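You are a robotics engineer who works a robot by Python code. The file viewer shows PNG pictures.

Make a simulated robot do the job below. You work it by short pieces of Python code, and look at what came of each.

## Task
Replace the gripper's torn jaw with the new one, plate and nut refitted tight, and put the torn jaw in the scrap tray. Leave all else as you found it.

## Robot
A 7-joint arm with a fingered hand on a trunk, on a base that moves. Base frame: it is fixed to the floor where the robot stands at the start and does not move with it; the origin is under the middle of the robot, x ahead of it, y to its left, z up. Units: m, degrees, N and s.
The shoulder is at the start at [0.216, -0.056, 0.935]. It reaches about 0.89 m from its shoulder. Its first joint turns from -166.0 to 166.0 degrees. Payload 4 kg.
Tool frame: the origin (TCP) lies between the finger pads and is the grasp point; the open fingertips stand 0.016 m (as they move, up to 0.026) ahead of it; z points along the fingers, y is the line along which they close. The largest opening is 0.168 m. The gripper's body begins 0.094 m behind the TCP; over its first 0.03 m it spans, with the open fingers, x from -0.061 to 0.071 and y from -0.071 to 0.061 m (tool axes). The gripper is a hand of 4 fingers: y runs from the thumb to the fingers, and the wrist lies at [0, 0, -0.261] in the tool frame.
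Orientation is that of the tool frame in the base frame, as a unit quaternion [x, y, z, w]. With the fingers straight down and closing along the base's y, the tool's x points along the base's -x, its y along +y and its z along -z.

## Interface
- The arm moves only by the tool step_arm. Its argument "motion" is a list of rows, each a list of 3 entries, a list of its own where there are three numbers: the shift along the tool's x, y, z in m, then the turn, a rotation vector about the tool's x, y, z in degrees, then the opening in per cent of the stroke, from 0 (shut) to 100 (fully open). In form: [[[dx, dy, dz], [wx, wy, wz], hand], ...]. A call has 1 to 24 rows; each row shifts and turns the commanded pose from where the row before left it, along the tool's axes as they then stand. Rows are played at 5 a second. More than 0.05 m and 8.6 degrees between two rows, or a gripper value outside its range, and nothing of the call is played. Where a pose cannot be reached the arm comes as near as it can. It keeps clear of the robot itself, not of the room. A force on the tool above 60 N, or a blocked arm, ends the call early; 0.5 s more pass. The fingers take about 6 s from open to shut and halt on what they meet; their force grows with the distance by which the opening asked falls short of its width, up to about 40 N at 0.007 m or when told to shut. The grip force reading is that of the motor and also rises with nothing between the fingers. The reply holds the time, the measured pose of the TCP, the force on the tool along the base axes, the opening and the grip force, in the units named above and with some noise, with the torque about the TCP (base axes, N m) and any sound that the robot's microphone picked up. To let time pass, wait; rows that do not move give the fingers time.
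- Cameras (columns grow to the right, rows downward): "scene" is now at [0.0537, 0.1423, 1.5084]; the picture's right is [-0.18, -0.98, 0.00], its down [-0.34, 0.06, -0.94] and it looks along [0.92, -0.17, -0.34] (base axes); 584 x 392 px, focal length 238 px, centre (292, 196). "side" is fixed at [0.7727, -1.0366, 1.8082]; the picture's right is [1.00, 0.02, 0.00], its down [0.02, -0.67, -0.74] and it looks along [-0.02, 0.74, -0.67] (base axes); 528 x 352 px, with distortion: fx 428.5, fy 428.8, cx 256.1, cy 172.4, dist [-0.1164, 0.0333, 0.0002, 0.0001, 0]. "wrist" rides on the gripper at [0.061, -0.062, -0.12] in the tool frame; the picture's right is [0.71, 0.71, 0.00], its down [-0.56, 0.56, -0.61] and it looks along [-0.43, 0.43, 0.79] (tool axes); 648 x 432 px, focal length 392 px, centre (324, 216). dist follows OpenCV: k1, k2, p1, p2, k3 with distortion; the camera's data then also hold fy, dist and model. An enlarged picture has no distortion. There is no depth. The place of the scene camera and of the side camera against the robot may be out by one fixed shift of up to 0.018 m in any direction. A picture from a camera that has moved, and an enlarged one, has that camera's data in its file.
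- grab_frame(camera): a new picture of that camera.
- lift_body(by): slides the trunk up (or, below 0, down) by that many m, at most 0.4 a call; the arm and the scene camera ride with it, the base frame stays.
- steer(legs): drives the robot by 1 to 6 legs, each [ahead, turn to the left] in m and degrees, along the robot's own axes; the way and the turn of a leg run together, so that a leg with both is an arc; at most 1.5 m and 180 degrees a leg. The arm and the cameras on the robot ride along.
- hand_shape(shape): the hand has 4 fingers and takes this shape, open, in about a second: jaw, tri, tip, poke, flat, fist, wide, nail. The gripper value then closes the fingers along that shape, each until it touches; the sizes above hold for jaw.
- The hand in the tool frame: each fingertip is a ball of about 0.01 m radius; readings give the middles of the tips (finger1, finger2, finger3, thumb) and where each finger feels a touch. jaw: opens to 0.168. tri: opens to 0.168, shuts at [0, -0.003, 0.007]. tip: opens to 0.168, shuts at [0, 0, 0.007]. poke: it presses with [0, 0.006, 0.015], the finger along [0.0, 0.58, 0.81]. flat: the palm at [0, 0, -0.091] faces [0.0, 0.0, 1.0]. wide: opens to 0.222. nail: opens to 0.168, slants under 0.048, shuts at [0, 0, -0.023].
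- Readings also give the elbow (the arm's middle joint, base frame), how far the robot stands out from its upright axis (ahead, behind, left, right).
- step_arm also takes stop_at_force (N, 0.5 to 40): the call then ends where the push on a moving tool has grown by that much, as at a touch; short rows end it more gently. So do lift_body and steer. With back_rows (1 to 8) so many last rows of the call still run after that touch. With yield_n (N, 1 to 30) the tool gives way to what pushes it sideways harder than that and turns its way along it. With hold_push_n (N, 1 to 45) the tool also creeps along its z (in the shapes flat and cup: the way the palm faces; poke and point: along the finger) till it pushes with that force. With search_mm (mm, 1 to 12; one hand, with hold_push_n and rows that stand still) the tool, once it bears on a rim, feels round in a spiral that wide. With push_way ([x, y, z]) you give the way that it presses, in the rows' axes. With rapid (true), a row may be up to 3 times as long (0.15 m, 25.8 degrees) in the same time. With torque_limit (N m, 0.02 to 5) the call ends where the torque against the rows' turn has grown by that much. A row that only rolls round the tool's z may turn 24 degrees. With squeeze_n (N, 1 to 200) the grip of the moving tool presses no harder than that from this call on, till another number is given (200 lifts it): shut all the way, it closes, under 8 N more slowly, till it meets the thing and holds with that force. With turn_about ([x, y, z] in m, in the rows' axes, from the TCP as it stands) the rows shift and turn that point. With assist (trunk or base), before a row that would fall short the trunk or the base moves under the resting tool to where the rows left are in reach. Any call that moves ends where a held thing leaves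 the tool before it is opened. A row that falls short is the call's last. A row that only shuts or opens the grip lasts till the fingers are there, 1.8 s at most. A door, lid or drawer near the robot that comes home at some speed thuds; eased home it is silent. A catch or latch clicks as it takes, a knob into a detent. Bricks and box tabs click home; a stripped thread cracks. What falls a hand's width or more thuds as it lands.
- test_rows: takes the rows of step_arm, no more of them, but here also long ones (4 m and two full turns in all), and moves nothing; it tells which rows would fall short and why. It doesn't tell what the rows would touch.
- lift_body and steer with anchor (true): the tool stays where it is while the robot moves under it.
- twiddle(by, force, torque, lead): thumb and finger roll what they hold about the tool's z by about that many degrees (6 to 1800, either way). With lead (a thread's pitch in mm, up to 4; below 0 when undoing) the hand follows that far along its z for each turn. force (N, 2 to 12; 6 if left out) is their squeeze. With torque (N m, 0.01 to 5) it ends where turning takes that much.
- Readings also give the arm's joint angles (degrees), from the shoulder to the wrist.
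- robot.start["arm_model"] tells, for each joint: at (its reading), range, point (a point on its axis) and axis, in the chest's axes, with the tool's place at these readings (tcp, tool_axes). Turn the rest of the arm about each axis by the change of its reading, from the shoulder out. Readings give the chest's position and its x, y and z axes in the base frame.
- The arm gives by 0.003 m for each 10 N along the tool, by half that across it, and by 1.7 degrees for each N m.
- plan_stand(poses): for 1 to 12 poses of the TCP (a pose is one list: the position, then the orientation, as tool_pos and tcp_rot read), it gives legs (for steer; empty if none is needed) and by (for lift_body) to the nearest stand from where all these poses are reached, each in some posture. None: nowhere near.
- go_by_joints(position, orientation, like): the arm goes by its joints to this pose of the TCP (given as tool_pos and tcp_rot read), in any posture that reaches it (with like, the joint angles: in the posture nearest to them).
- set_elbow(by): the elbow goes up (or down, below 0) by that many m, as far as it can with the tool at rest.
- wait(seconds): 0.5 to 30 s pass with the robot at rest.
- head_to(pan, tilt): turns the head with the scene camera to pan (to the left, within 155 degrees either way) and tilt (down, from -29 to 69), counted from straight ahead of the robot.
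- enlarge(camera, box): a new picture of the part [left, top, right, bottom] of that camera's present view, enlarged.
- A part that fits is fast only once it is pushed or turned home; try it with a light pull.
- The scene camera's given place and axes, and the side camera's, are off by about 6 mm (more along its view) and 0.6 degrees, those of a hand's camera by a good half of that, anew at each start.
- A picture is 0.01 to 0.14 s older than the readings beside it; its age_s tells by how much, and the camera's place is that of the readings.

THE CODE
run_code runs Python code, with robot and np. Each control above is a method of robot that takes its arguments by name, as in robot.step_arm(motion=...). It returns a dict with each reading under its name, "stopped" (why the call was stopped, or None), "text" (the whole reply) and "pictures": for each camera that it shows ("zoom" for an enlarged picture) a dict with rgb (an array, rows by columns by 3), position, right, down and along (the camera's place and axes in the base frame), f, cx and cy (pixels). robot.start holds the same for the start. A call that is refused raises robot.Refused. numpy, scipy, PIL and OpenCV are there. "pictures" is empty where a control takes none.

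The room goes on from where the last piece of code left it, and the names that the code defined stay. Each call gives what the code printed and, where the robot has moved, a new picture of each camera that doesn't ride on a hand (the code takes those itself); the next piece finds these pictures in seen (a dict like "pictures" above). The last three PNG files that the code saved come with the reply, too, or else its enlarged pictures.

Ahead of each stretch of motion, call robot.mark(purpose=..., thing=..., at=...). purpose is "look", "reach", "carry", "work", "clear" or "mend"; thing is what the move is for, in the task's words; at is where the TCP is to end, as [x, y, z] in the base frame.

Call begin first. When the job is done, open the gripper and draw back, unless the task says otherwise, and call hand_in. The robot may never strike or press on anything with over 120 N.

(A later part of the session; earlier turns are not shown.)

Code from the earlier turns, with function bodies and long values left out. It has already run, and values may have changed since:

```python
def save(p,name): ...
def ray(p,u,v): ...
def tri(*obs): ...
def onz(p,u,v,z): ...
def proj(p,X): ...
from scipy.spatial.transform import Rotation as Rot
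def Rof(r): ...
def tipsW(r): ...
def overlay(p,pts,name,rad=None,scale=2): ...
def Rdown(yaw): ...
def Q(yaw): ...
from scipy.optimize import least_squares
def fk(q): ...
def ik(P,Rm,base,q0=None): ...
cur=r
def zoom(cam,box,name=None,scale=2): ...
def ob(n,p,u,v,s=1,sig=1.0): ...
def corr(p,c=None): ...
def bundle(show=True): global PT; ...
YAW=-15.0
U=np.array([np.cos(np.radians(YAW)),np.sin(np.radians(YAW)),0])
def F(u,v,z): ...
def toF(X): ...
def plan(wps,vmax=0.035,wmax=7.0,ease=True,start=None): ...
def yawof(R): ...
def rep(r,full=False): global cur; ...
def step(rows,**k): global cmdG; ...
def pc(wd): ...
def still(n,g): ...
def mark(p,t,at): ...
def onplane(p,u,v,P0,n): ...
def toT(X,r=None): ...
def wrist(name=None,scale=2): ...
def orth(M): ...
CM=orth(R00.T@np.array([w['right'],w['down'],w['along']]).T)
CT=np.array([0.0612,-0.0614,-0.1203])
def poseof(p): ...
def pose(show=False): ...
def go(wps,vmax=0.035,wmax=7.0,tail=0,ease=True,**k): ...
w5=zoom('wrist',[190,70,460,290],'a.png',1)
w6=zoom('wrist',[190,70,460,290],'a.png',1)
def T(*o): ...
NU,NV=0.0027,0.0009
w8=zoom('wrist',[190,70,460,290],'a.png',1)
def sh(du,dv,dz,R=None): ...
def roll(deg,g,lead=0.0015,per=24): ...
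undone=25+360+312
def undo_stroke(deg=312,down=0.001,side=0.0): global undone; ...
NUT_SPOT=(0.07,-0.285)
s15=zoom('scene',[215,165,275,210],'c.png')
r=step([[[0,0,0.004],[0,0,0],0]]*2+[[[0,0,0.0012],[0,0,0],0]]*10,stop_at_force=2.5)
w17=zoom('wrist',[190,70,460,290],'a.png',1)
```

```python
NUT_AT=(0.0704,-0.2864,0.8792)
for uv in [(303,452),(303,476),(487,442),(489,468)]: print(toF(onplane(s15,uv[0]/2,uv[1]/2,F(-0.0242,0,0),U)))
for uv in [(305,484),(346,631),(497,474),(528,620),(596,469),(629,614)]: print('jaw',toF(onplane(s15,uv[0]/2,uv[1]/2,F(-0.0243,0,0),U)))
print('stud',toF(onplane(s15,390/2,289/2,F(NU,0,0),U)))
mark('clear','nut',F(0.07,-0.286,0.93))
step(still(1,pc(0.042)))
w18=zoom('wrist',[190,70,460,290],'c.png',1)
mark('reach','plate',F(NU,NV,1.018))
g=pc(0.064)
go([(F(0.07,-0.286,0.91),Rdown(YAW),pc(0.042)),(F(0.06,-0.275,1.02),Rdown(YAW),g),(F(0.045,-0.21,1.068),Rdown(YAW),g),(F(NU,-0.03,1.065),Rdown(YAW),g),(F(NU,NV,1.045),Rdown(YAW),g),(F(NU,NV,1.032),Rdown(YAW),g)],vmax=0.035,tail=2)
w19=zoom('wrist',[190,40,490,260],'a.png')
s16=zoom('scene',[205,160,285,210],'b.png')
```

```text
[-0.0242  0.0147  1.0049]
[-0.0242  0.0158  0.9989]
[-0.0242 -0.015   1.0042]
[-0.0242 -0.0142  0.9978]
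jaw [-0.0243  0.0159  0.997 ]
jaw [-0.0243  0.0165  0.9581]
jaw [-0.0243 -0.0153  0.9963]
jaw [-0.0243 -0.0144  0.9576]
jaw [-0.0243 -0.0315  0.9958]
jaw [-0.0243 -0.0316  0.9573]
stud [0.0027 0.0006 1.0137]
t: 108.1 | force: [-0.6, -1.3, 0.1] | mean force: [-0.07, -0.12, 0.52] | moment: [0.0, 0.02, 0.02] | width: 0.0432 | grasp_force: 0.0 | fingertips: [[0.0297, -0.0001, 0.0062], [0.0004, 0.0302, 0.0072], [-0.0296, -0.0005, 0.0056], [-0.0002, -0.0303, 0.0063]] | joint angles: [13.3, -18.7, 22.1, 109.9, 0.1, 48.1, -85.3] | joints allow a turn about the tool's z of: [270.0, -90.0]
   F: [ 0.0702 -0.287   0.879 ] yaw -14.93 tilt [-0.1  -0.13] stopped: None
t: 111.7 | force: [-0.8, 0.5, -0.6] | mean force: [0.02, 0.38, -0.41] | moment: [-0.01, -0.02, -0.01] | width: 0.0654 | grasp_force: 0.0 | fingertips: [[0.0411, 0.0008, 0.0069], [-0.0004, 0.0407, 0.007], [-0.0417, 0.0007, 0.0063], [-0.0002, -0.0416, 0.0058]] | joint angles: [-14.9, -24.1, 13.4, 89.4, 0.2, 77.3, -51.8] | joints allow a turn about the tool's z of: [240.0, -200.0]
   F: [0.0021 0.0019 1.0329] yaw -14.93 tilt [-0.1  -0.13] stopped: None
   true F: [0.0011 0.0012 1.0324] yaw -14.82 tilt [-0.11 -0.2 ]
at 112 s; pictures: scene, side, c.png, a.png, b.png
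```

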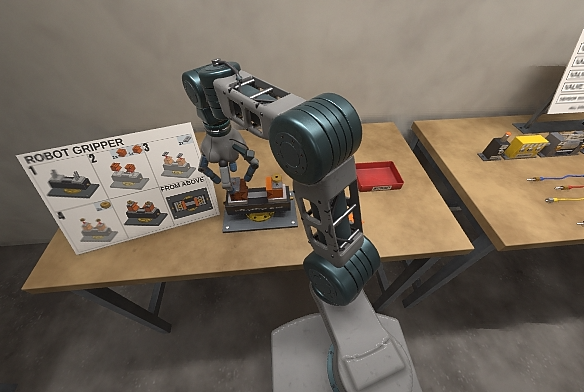

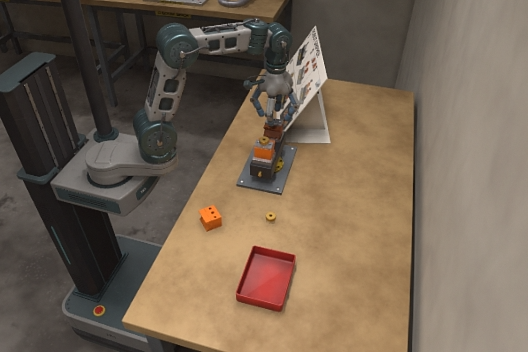

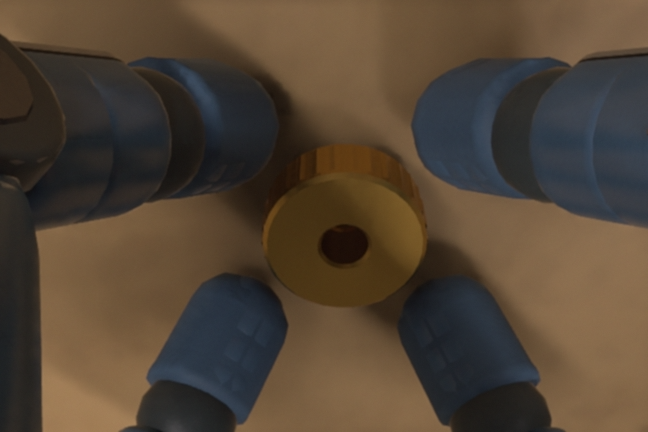

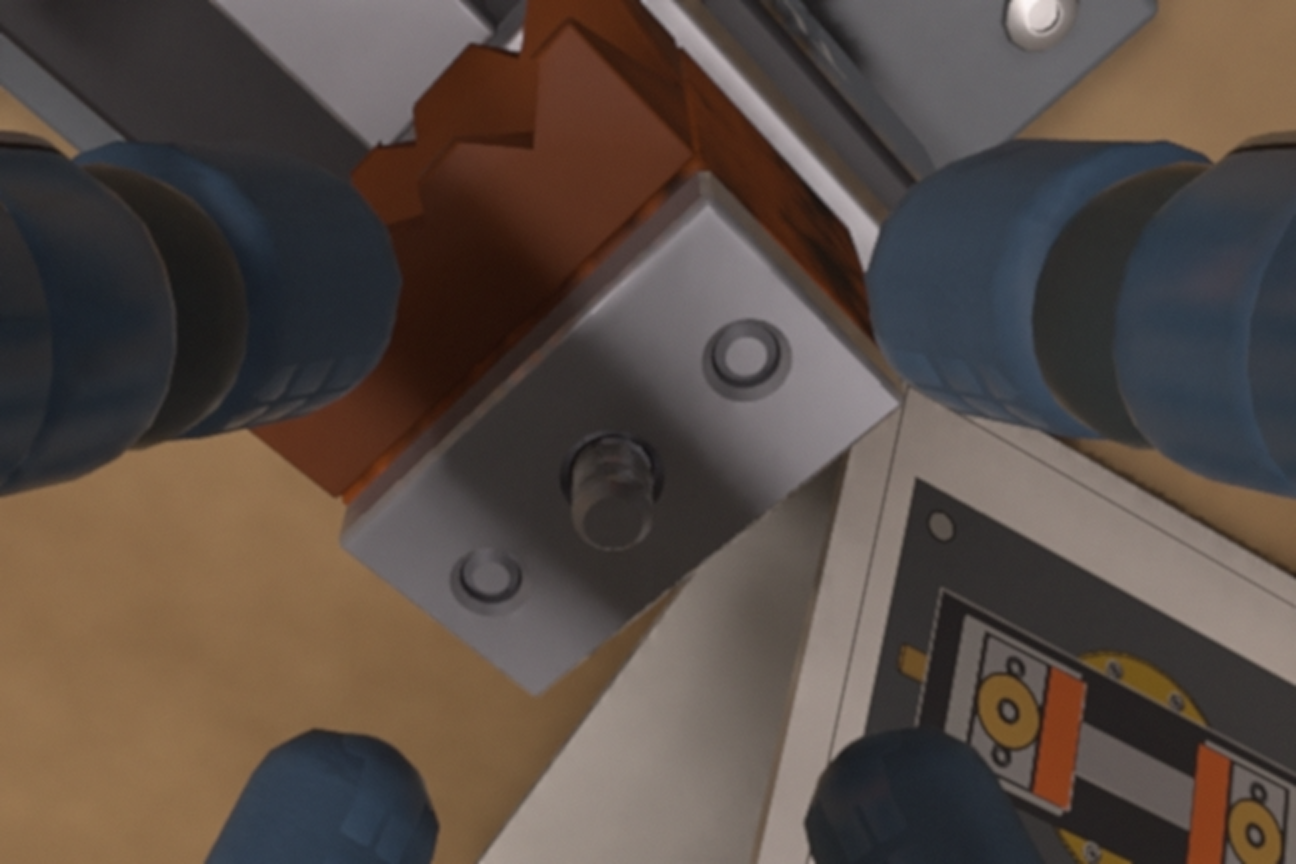

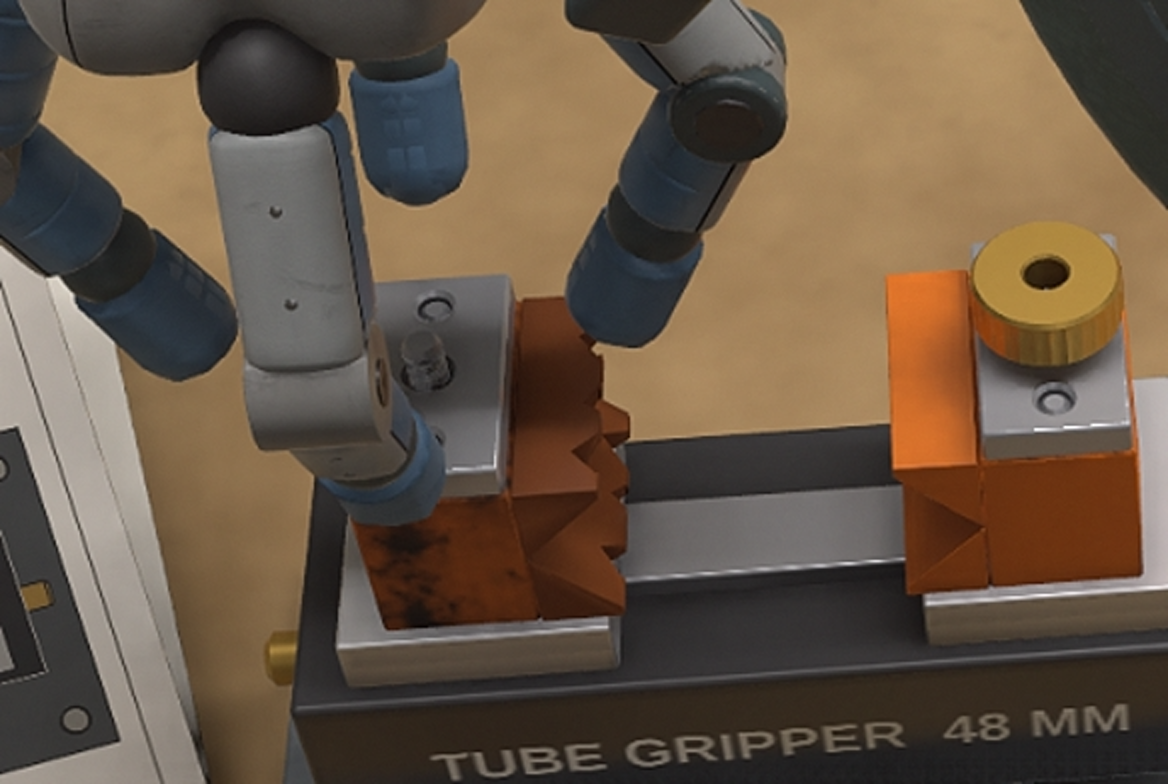

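```python
def tcam(p):
    q=dict(p);q['position']=CT.copy();q['right'],q['down'],q['along']=CM.T
    return corr(q)
def pnp(p,model,uv,s=2,x0=(0,0,0.03,0,0,0),fixtilt=False):
    """model in part axes parallel to the tool's; returns shift (mm) and rotvec (deg) in the tool frame"""
    c=tcam(p);model=np.array(model,float);uv=np.array(uv,float)/s
    def f(x):
        X=model@Rot.from_rotvec(x[3:]).as_matrix().T+x[:3]
        e=np.concatenate([proj(c,a)-b for a,b in zip(X,uv)])
        return np.r_[e,x[3:5]*(3000 if fixtilt else 0)]
    so=least_squares(f,np.array(x0,float),x_scale=0.001)
    print('  pnp mm',np.round(so.x[:3]*1000,2),'deg',np.round(np.degrees(so.x[3:]),2),'rms %.2f'%so.fun[:-2].std())
    return so.x
PLm=[(0.019,0,0),(-0.019,0,0),(0,0,0),(0.0267,-0.0147,0),(0.0267,0.0147,0),(-0.0267,0.0147,0),(-0.0267,-0.0147,0)]
uv=[(747,360),(490,581),(611,479),(711,203),(902,405),(536,697),(341,542)]
pnp(w19,PLm,uv);pnp(w19,PLm,uv,fixtilt=True)
print('w5');pnp(w5,[PLm[i] for i in(0,3,4,6)],[(411,143),(390,62),(492,167),(200,238)],1,fixtilt=True)
print('w6');pnp(w6,[PLm[i] for i in(0,3,4,6)],[(412,139),(393,58),(494,163),(201,234)],1,fixtilt=True)
print('w8 (tip brushing plate)');pnp(w8,[PLm[i] for i in(0,3,4)],[(354.5,114),(283,62),(443,83)],1,x0=(0,0,.02,0,0,-0.6),fixtilt=True)
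for z in (0.002,0.003,0.004,0.005): print(z,proj(tcam(w17),[0,0,z]))
```

```text
pnp mm [-1.96 -0.45 29.28] deg [-0.41 -0.41  0.71] rms 0.67
  pnp mm [-1.84 -0.59 28.93] deg [-0.   -0.    0.61] rms 0.70
w5
  pnp mm [-1.51  0.35 20.19] deg [-0.   0.   0.1] rms 0.54
w6
  pnp mm [-0.82  0.08 20.56] deg [-0.    0.    0.31] rms 0.71
w8 (tip brushing plate)
  pnp mm [-1.09 -0.02 20.91] deg [  0.    -0.   -36.88] rms 1.08
0.002 [346.3173 250.2106]
0.003 [346.2129 247.0453]
0.004 [346.1096 243.9154]
0.005 [346.0074 240.8203]
at 112 s; pictures: none, as the robot has not moved
```

```python
g=pc(0.064)
step([[[-0.0014,-0.0005,0.009],[0,0,0.4],g],[[0,0,0.0064],[0,0,0],g]]+still(1,g)+still(3,0),squeeze_n=8);pose(True)
w20=zoom('wrist',[190,70,490,290],'a.png')
s17=zoom('scene',[205,160,285,210],'b.png')
z22=zoom('side',[245,100,305,140],'c.png')
```

```text
t: 115.2 | force: [0.9, 0.8, 5.9] | mean force: [0.33, 0.07, 2.07] | moment: [-0.02, -0.02, -0.01] | width: 0.031 | grasp_force: 8.1 | fingertips: [[0.0293, 0.0001, 0.0034], [-0.0001, 0.0149, 0.0034], [-0.0243, 0.0, 0.0039], [-0.0005, -0.017, 0.0048]] | touch: [[0.0302, 0.0008, 0.0138], [-0.0026, 0.0134, 0.0133], [-0.0245, -0.0007, 0.0146], [0.0021, -0.0164, 0.0143]] | joint angles: [-14.5, -24.2, 14.2, 90.9, 0.1, 74.9, -51.5] | joints allow a turn about the tool's z of: [240.0, -130.0]
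   F: [0.0056 0.0023 1.0196] yaw -15.29 tilt [0.11 0.01] stopped: None
   true F: [0.0042 0.0019 1.0209] yaw -15.23 tilt [ 0.08 -0.05]
at 115 s; pictures: scene, side, a.png, b.png, c.png
```

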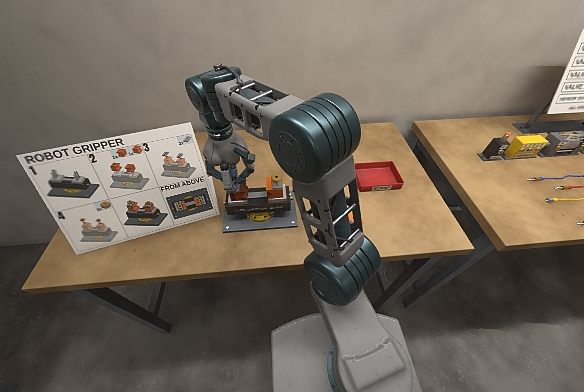

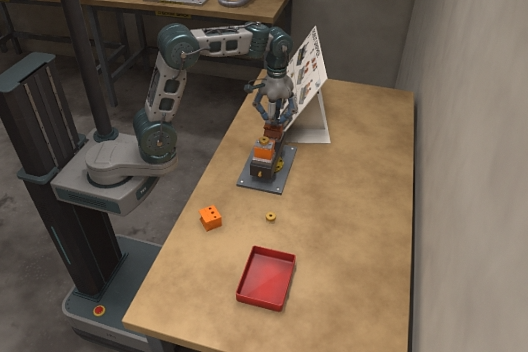

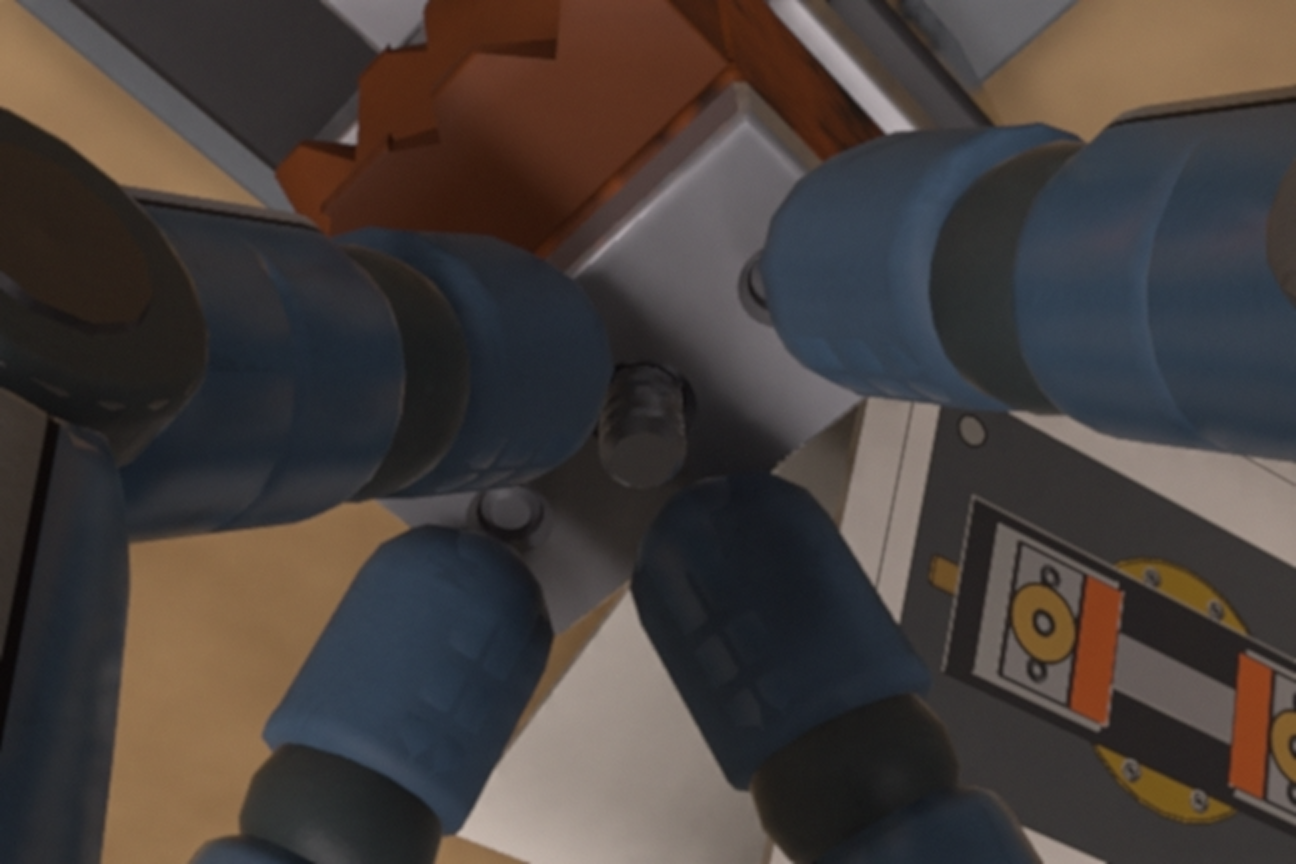

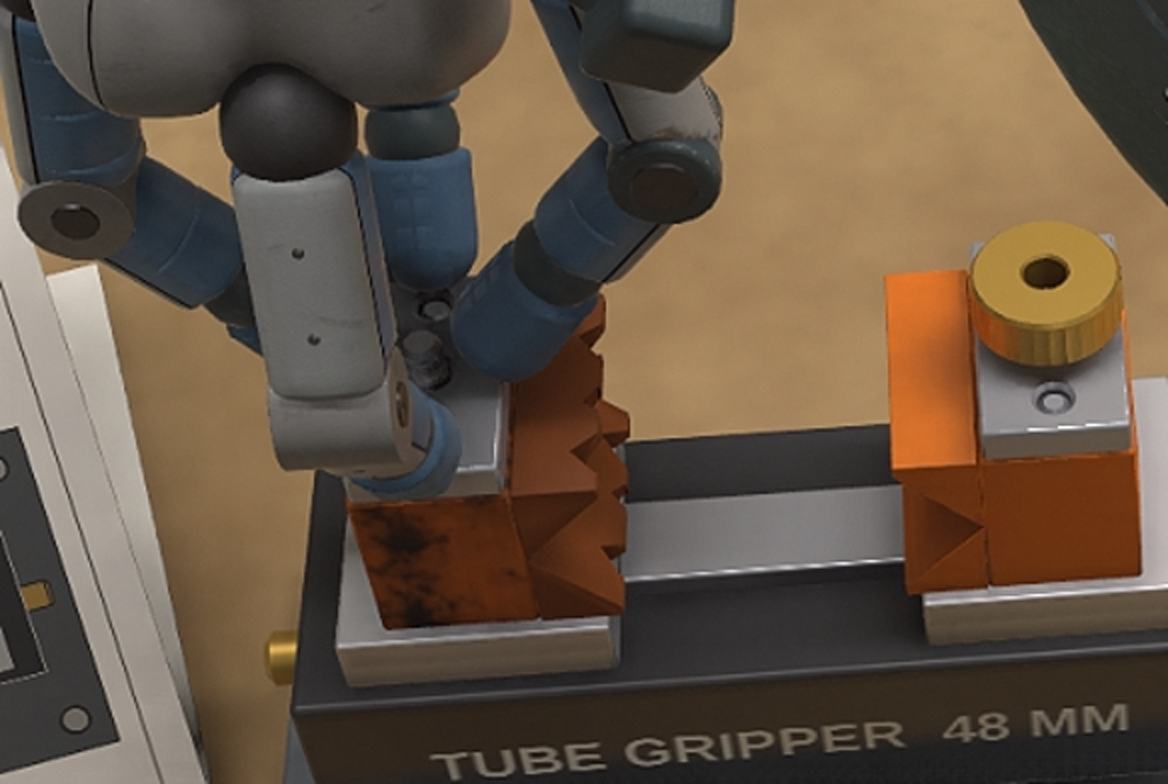

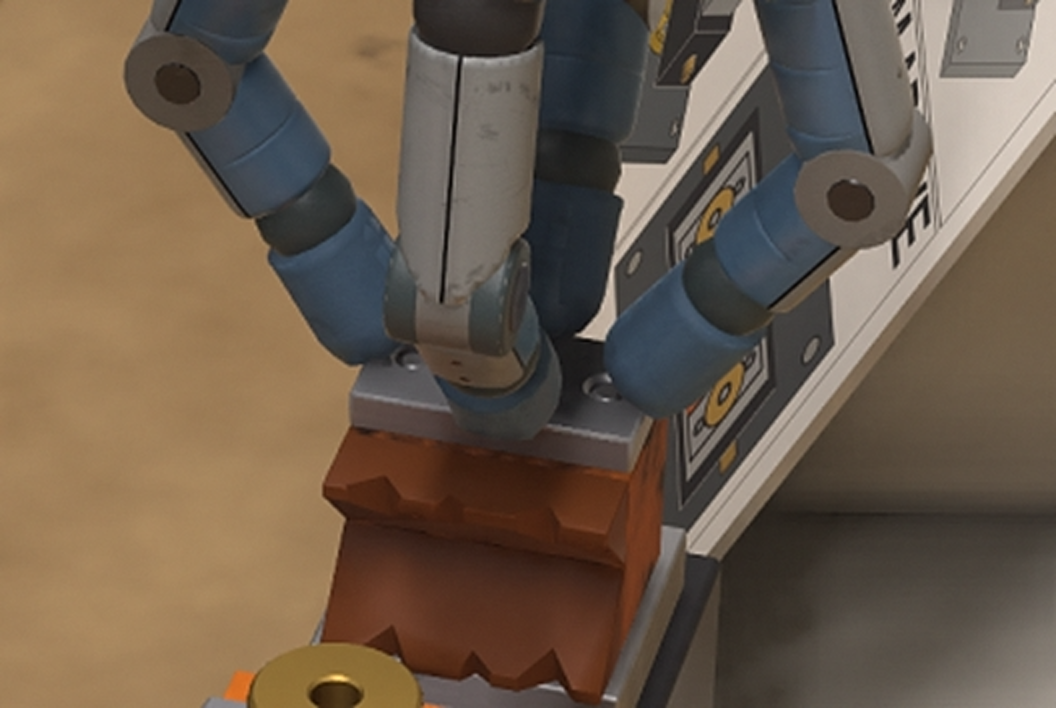

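```python
x=pnp(w20,[(-0.019,0,0),(0,0,0),(0.0267,-0.0147,0),(0,0,-0.009),(0.019,0,0)],[(509,519),(645,405),(745,116),(642,449),(787,284)],fixtilt=True)
x=pnp(w19,[(-0.019,0,0),(0,0,0),(0.0267,-0.0147,0),(0,0,-0.009),(0.019,0,0)],[(490,581),(611,479),(711,203),(611,519),(747,360)],fixtilt=True)
overlay(tcam(w20),[np.array(t) for t in cur['fingertips']]+[np.array(t) for t in cur['touch']],'a.png',None,2)
```

```text
pnp mm [ 1.    0.48 17.86] deg [-0.   -0.   -0.03] rms 1.41
  pnp mm [-2.07 -0.45 29.56] deg [-0.   -0.    0.85] rms 0.86
at 115 s; pictures: a.png
```

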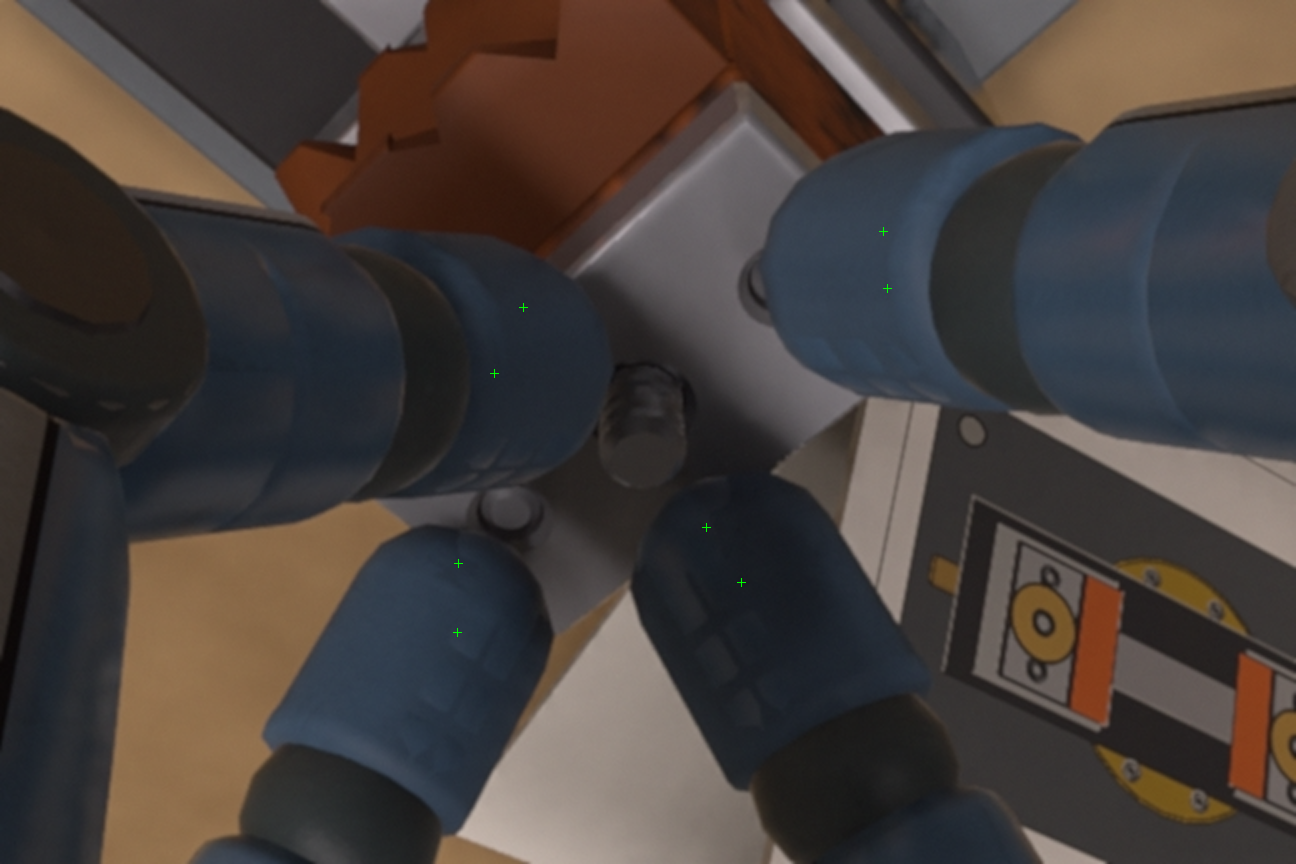

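```python
mark('reach','plate',F(NU,NV-0.0025,1.0108))
g=pc(0.060)
step(still(1,g)+[[[0.0016,-0.0022,0.0066],[0,0,0],g]]+still(1,g));pose(True)
w21=zoom('wrist',[190,70,490,290],'a.png')
z23=zoom('side',[245,100,305,140],'c.png')
```

```text
t: 117.0 | force: [-0.2, 0.3, -0.6] | moment: [-0.01, 0.02, -0.02] | width: 0.0593 | grasp_force: 0.0 | fingertips: [[0.0387, 0.0003, 0.0056], [0.0001, 0.038, 0.007], [-0.0385, -0.0004, 0.0068], [-0.0007, -0.0387, 0.0072]] | joint angles: [-14.1, -24.7, 13.7, 93.4, 0.2, 73.0, -51.4] | joints allow a turn about the tool's z of: [240.0, -130.0]
   F: [ 0.0017 -0.0016  1.0103] yaw -15.40 tilt [ 0.01 -0.11] stopped: None
   true F: [ 0.0013 -0.0023  1.01  ] yaw -15.39 tilt [-0.13 -0.23]
at 117 s; pictures: scene, side, a.png, c.png
```

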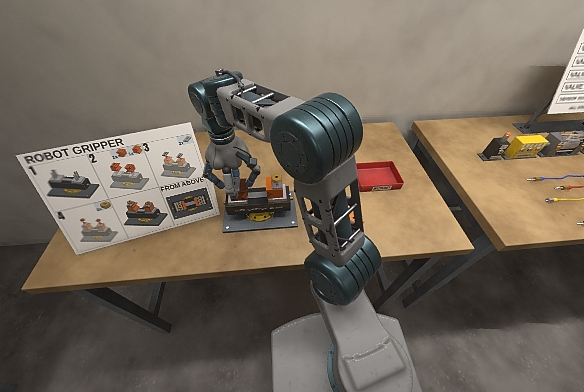

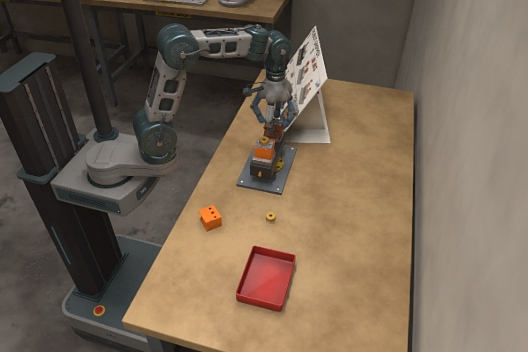

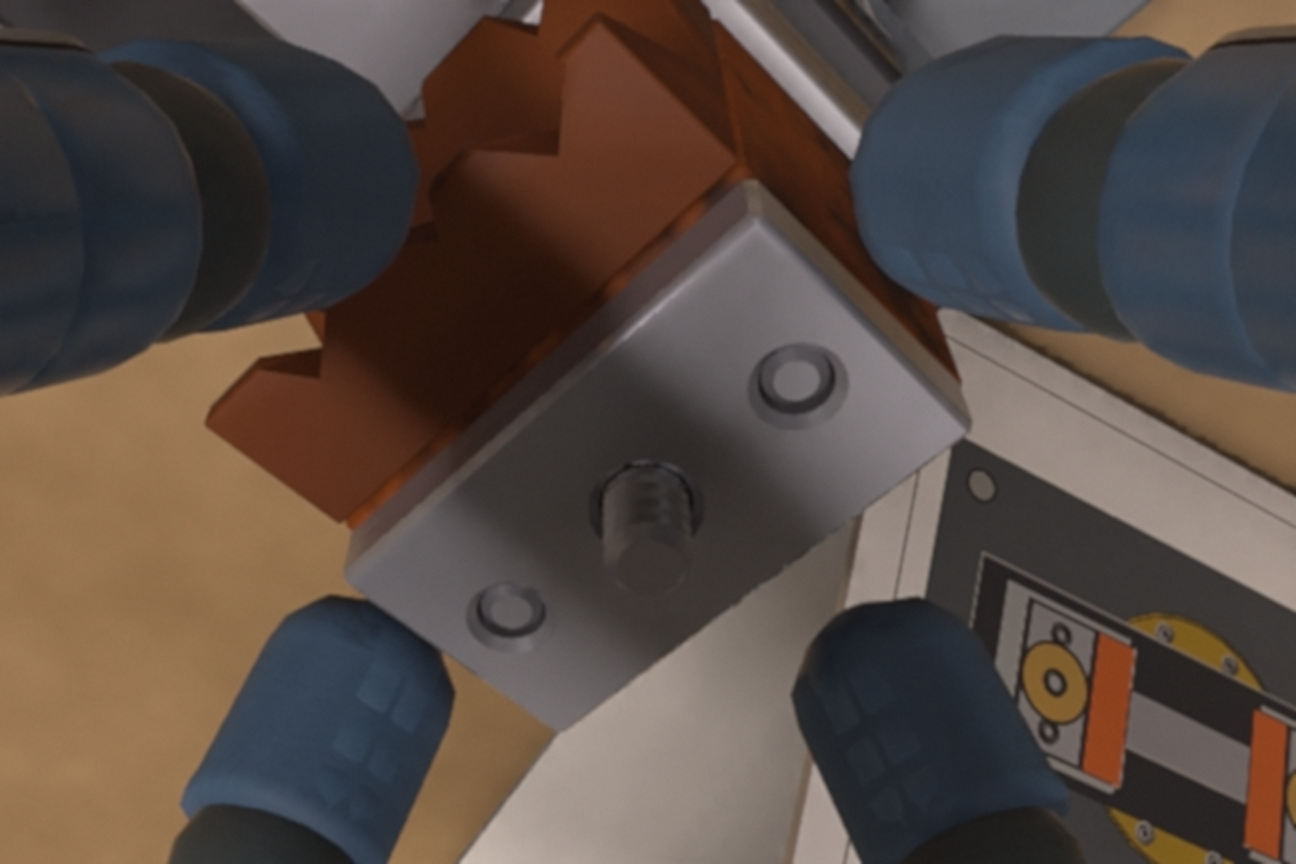

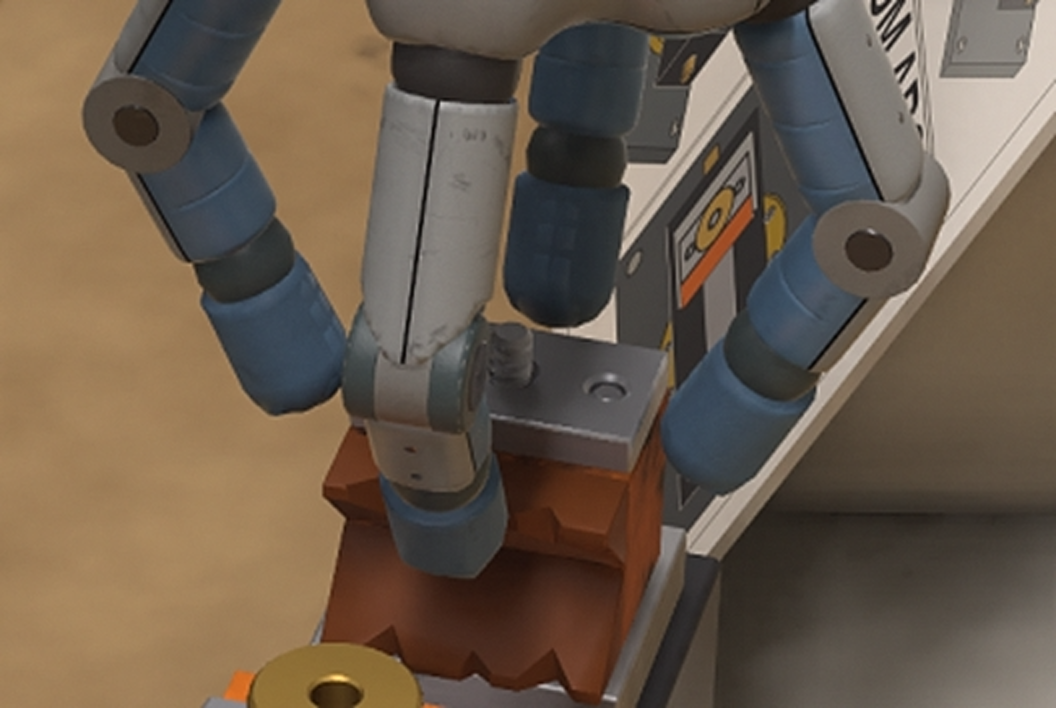

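```python
uv=[(798,386),(510,617),(647,507),(757,219),(972,428),(559,734),(346,578)]
x=pnp(w21,PLm,uv,fixtilt=True)
dx=float(np.clip(x[0]+0.0008,-0.002,0.002))
step([[[dx,0,0],[0,0,0],pc(0.056)]]+still(3,pc(0.046)),squeeze_n=14);pose(True)
w22=zoom('wrist',[190,70,490,290],'a.png')
z24=zoom('side',[245,100,305,140],'c.png')
```

```text
pnp mm [-1.62  3.47  5.94] deg [ 0.   -0.   -0.06] rms 0.74
t: 118.5 | force: [-0.4, -2.7, 2.2] | mean force: [-0.87, -2.25, 1.92] | moment: [-0.18, 0.05, 0.06] | width: 0.0494 | grasp_force: 13.9 | fingertips: [[0.0337, 0.0002, 0.0059], [0.0, 0.0252, 0.0028], [-0.0336, 0.0004, 0.0056], [0.0, -0.0291, 0.0044]] | touch: [[0.028, 0.0, 0.0062], [0.0004, 0.0182, 0.0038], [-0.0255, 0.0007, 0.0066], [0.0026, -0.0288, 0.0136]] | joint angles: [-14.2, -24.8, 14.0, 92.8, 1.0, 73.5, -52.1] | joints allow a turn about the tool's z of: [240.0, -130.0]
   F: [ 0.0041 -0.0017  1.0118] yaw -15.29 tilt [ 0.04 -0.34] stopped: None
   true F: [ 0.003  -0.0031  1.0118] yaw -15.29 tilt [-0.17 -0.42]
at 119 s; pictures: scene, side, a.png, c.png
```

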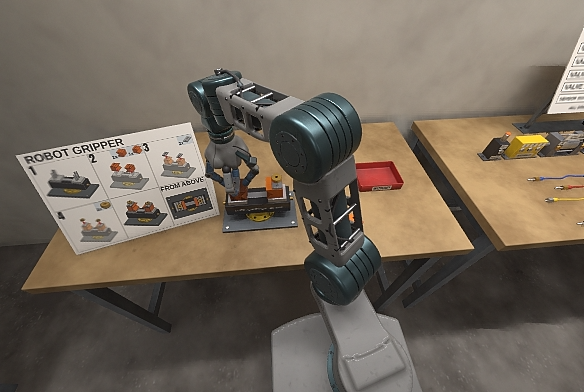

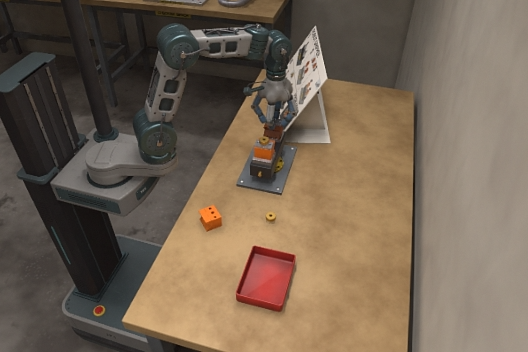

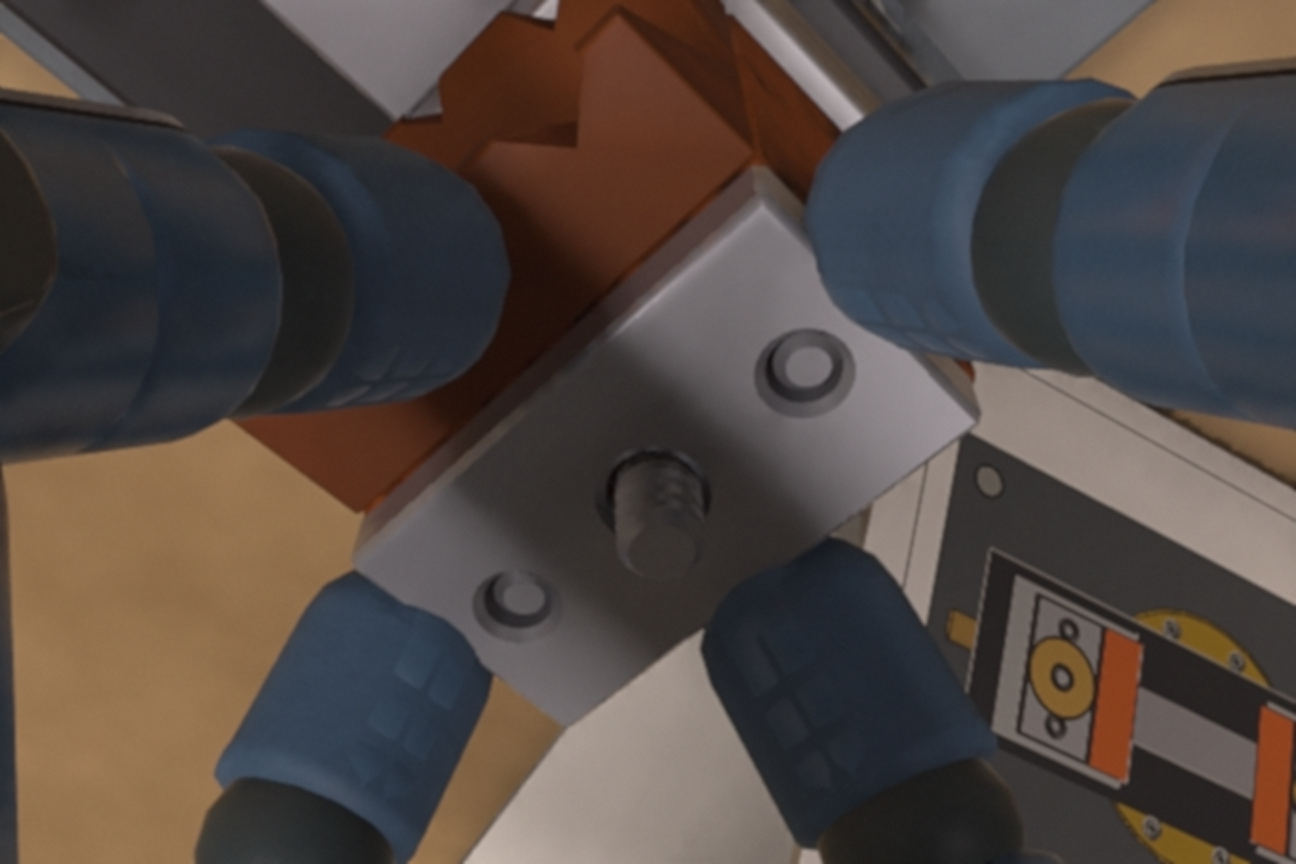

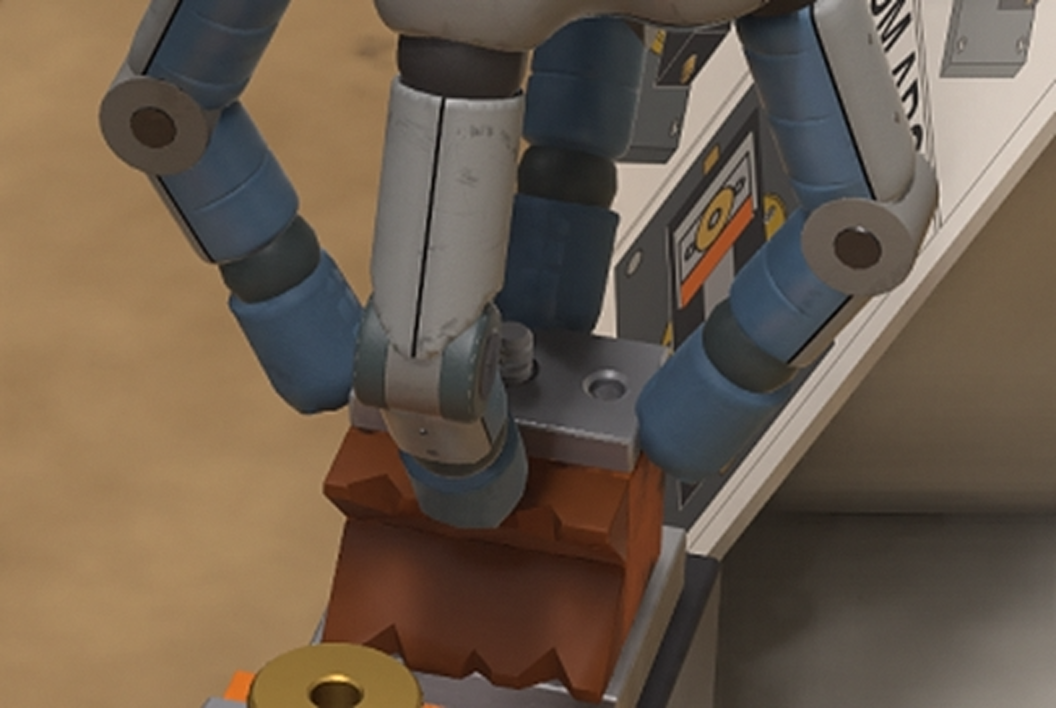

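```python
mark('carry','plate',F(NUT_AT[0],NUT_AT[1],0.89))
g=pc(0.046)
step([[[0,0.0003,-0.003],[0,0,0],g]]*2+still(4,g),stop_at_force=8);pose(True)
w23=zoom('wrist',[190,70,490,290],'a.png')
s18=zoom('scene',[205,160,285,210],'b.png')
z25=zoom('side',[245,100,305,140],'c.png')
```

```text
t: 119.9 | force: [-0.8, -2.0, -1.2] | moment: [-0.02, 0.03, 0.01] | width: 0.0492 | grasp_force: 14.9 | fingertips: [[0.0337, 0.0002, 0.0059], [-0.0003, 0.0244, 0.0028], [-0.0336, 0.0004, 0.0056], [0.0, -0.0291, 0.0044]] | touch: [[0.0287, -0.0004, 0.0058], [0.0009, 0.0168, 0.0033], [-0.0264, 0.0, 0.0061], [0.0033, -0.0292, 0.0151]] | joint angles: [-14.2, -24.5, 14.0, 92.3, 0.5, 74.1, -51.8] | joints allow a turn about the tool's z of: [240.0, -120.0] | stopped in row 3: the held thing left the tool; the commanded pose is now the measured one
   F: [ 0.0044 -0.0028  1.0143] yaw -15.40 tilt [-0.2  -0.26] stopped: stopped in row 3: the held thing left the tool; the commanded pose is now the measured one
   true F: [ 0.0036 -0.0026  1.015 ] yaw -15.24 tilt [-0.31 -0.38]
at 120 s; pictures: scene, side, a.png, b.png, c.png
```

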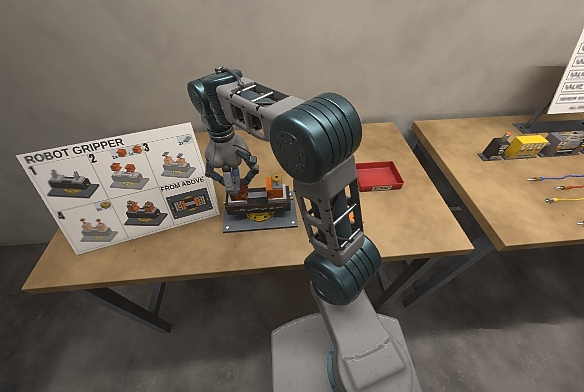

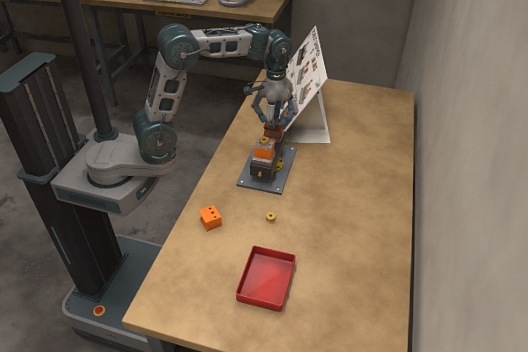

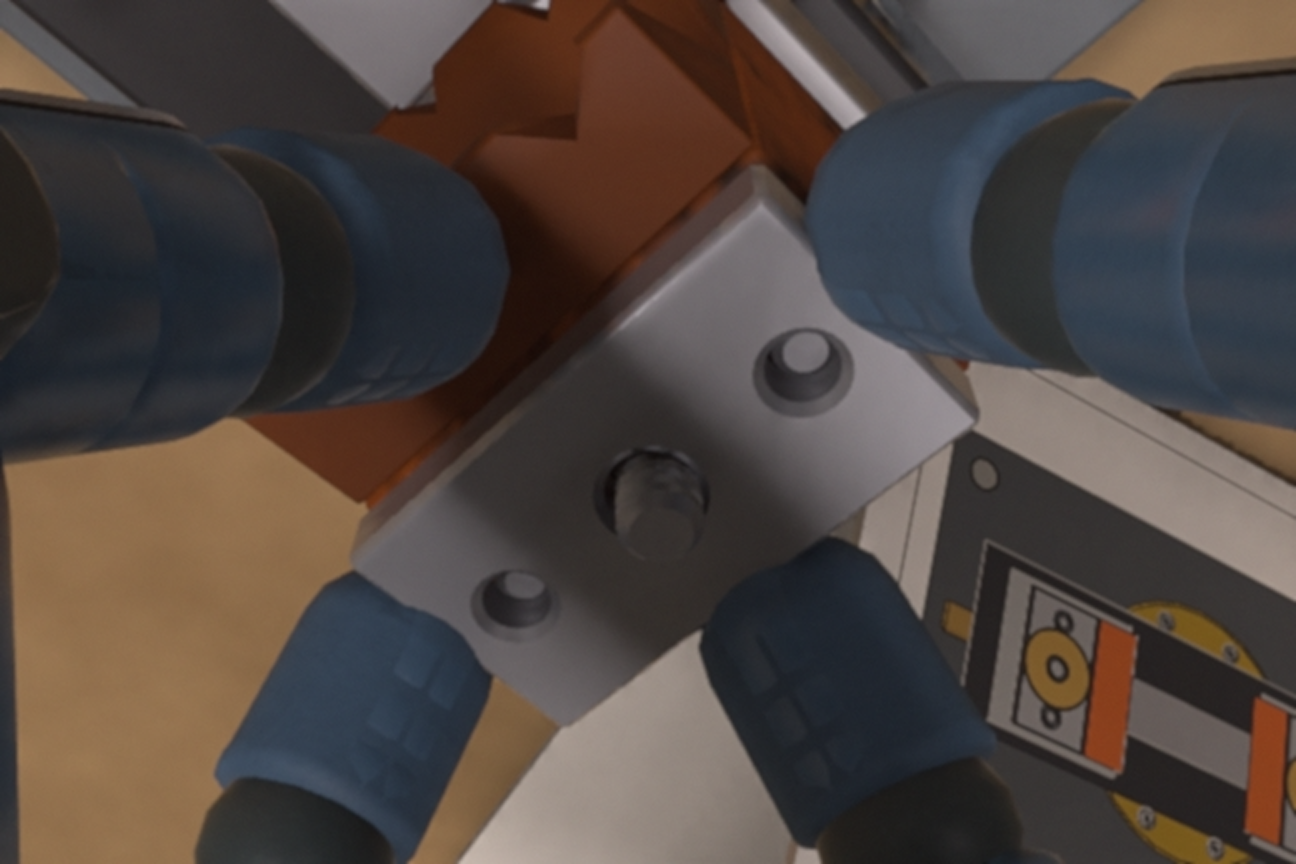

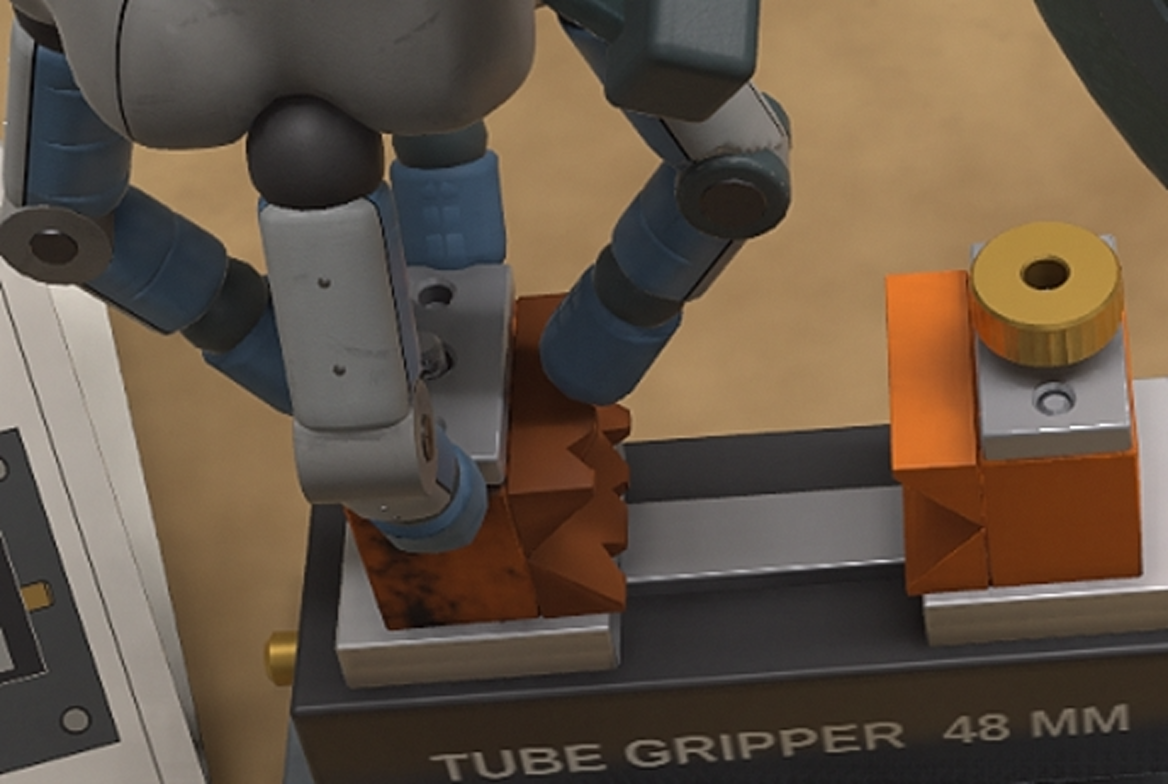

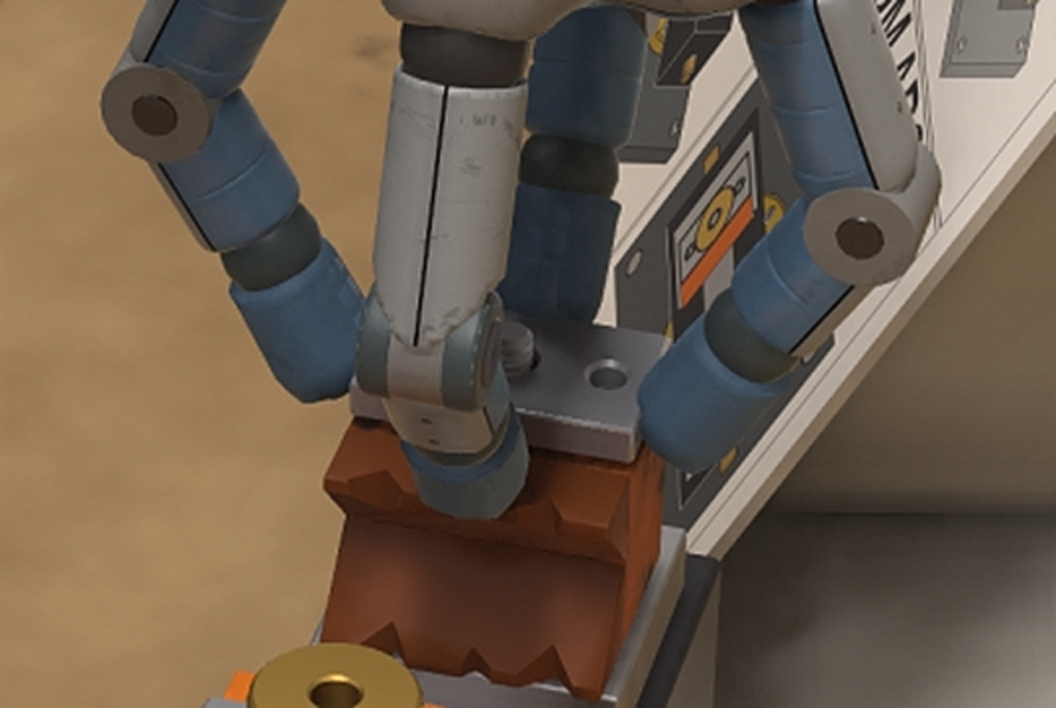

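```python
uv=[(803,372),(515,606),(651,494),(763,203),(978,425),(566,727),(350,565)]
pnp(w23,PLm,uv)
pnp(w21,PLm,[(798,386),(510,617),(647,507),(757,219),(972,428),(559,734),(346,578)])
step([[[0,-0.0003,-0.002],[0,0,0],g]]*2+still(3,g),stop_at_force=8);pose(True)
w24=zoom('wrist',[190,70,490,290],'a.png')
s19=zoom('scene',[205,160,285,210],'b.png',1)
```

```text
pnp mm [-0.72  3.24  6.61] deg [-2.51  0.01 -0.01] rms 0.69
  pnp mm [-1.71  3.6   6.18] deg [ 0.09 -0.38  0.09] rms 0.71
t: 121.4 | force: [-0.3, -0.6, -0.7] | mean force: [-0.15, -0.08, -0.64] | moment: [0.01, 0.02, 0.01] | width: 0.0445 | grasp_force: 0.0 | fingertips: [[0.0339, -0.0001, 0.0073], [-0.0004, 0.0324, 0.0071], [-0.0346, 0.0001, 0.0085], [0.0004, -0.0318, 0.0072]] | touch: [[0.0264, 0.0004, 0.009], -, [-0.0268, 0.0002, 0.0074], -] | joint angles: [-14.3, -24.5, 13.6, 92.1, 0.3, 74.7, -51.6] | joints allow a turn about the tool's z of: [240.0, -120.0]
   F: [ 0.0026 -0.0023  1.0184] yaw -15.40 tilt [-0.2  -0.26] stopped: None
   true F: [ 0.0002 -0.0018  1.0169] yaw -15.34 tilt [-0.4  -0.27]
at 122 s; pictures: scene, side, a.png, b.png
```

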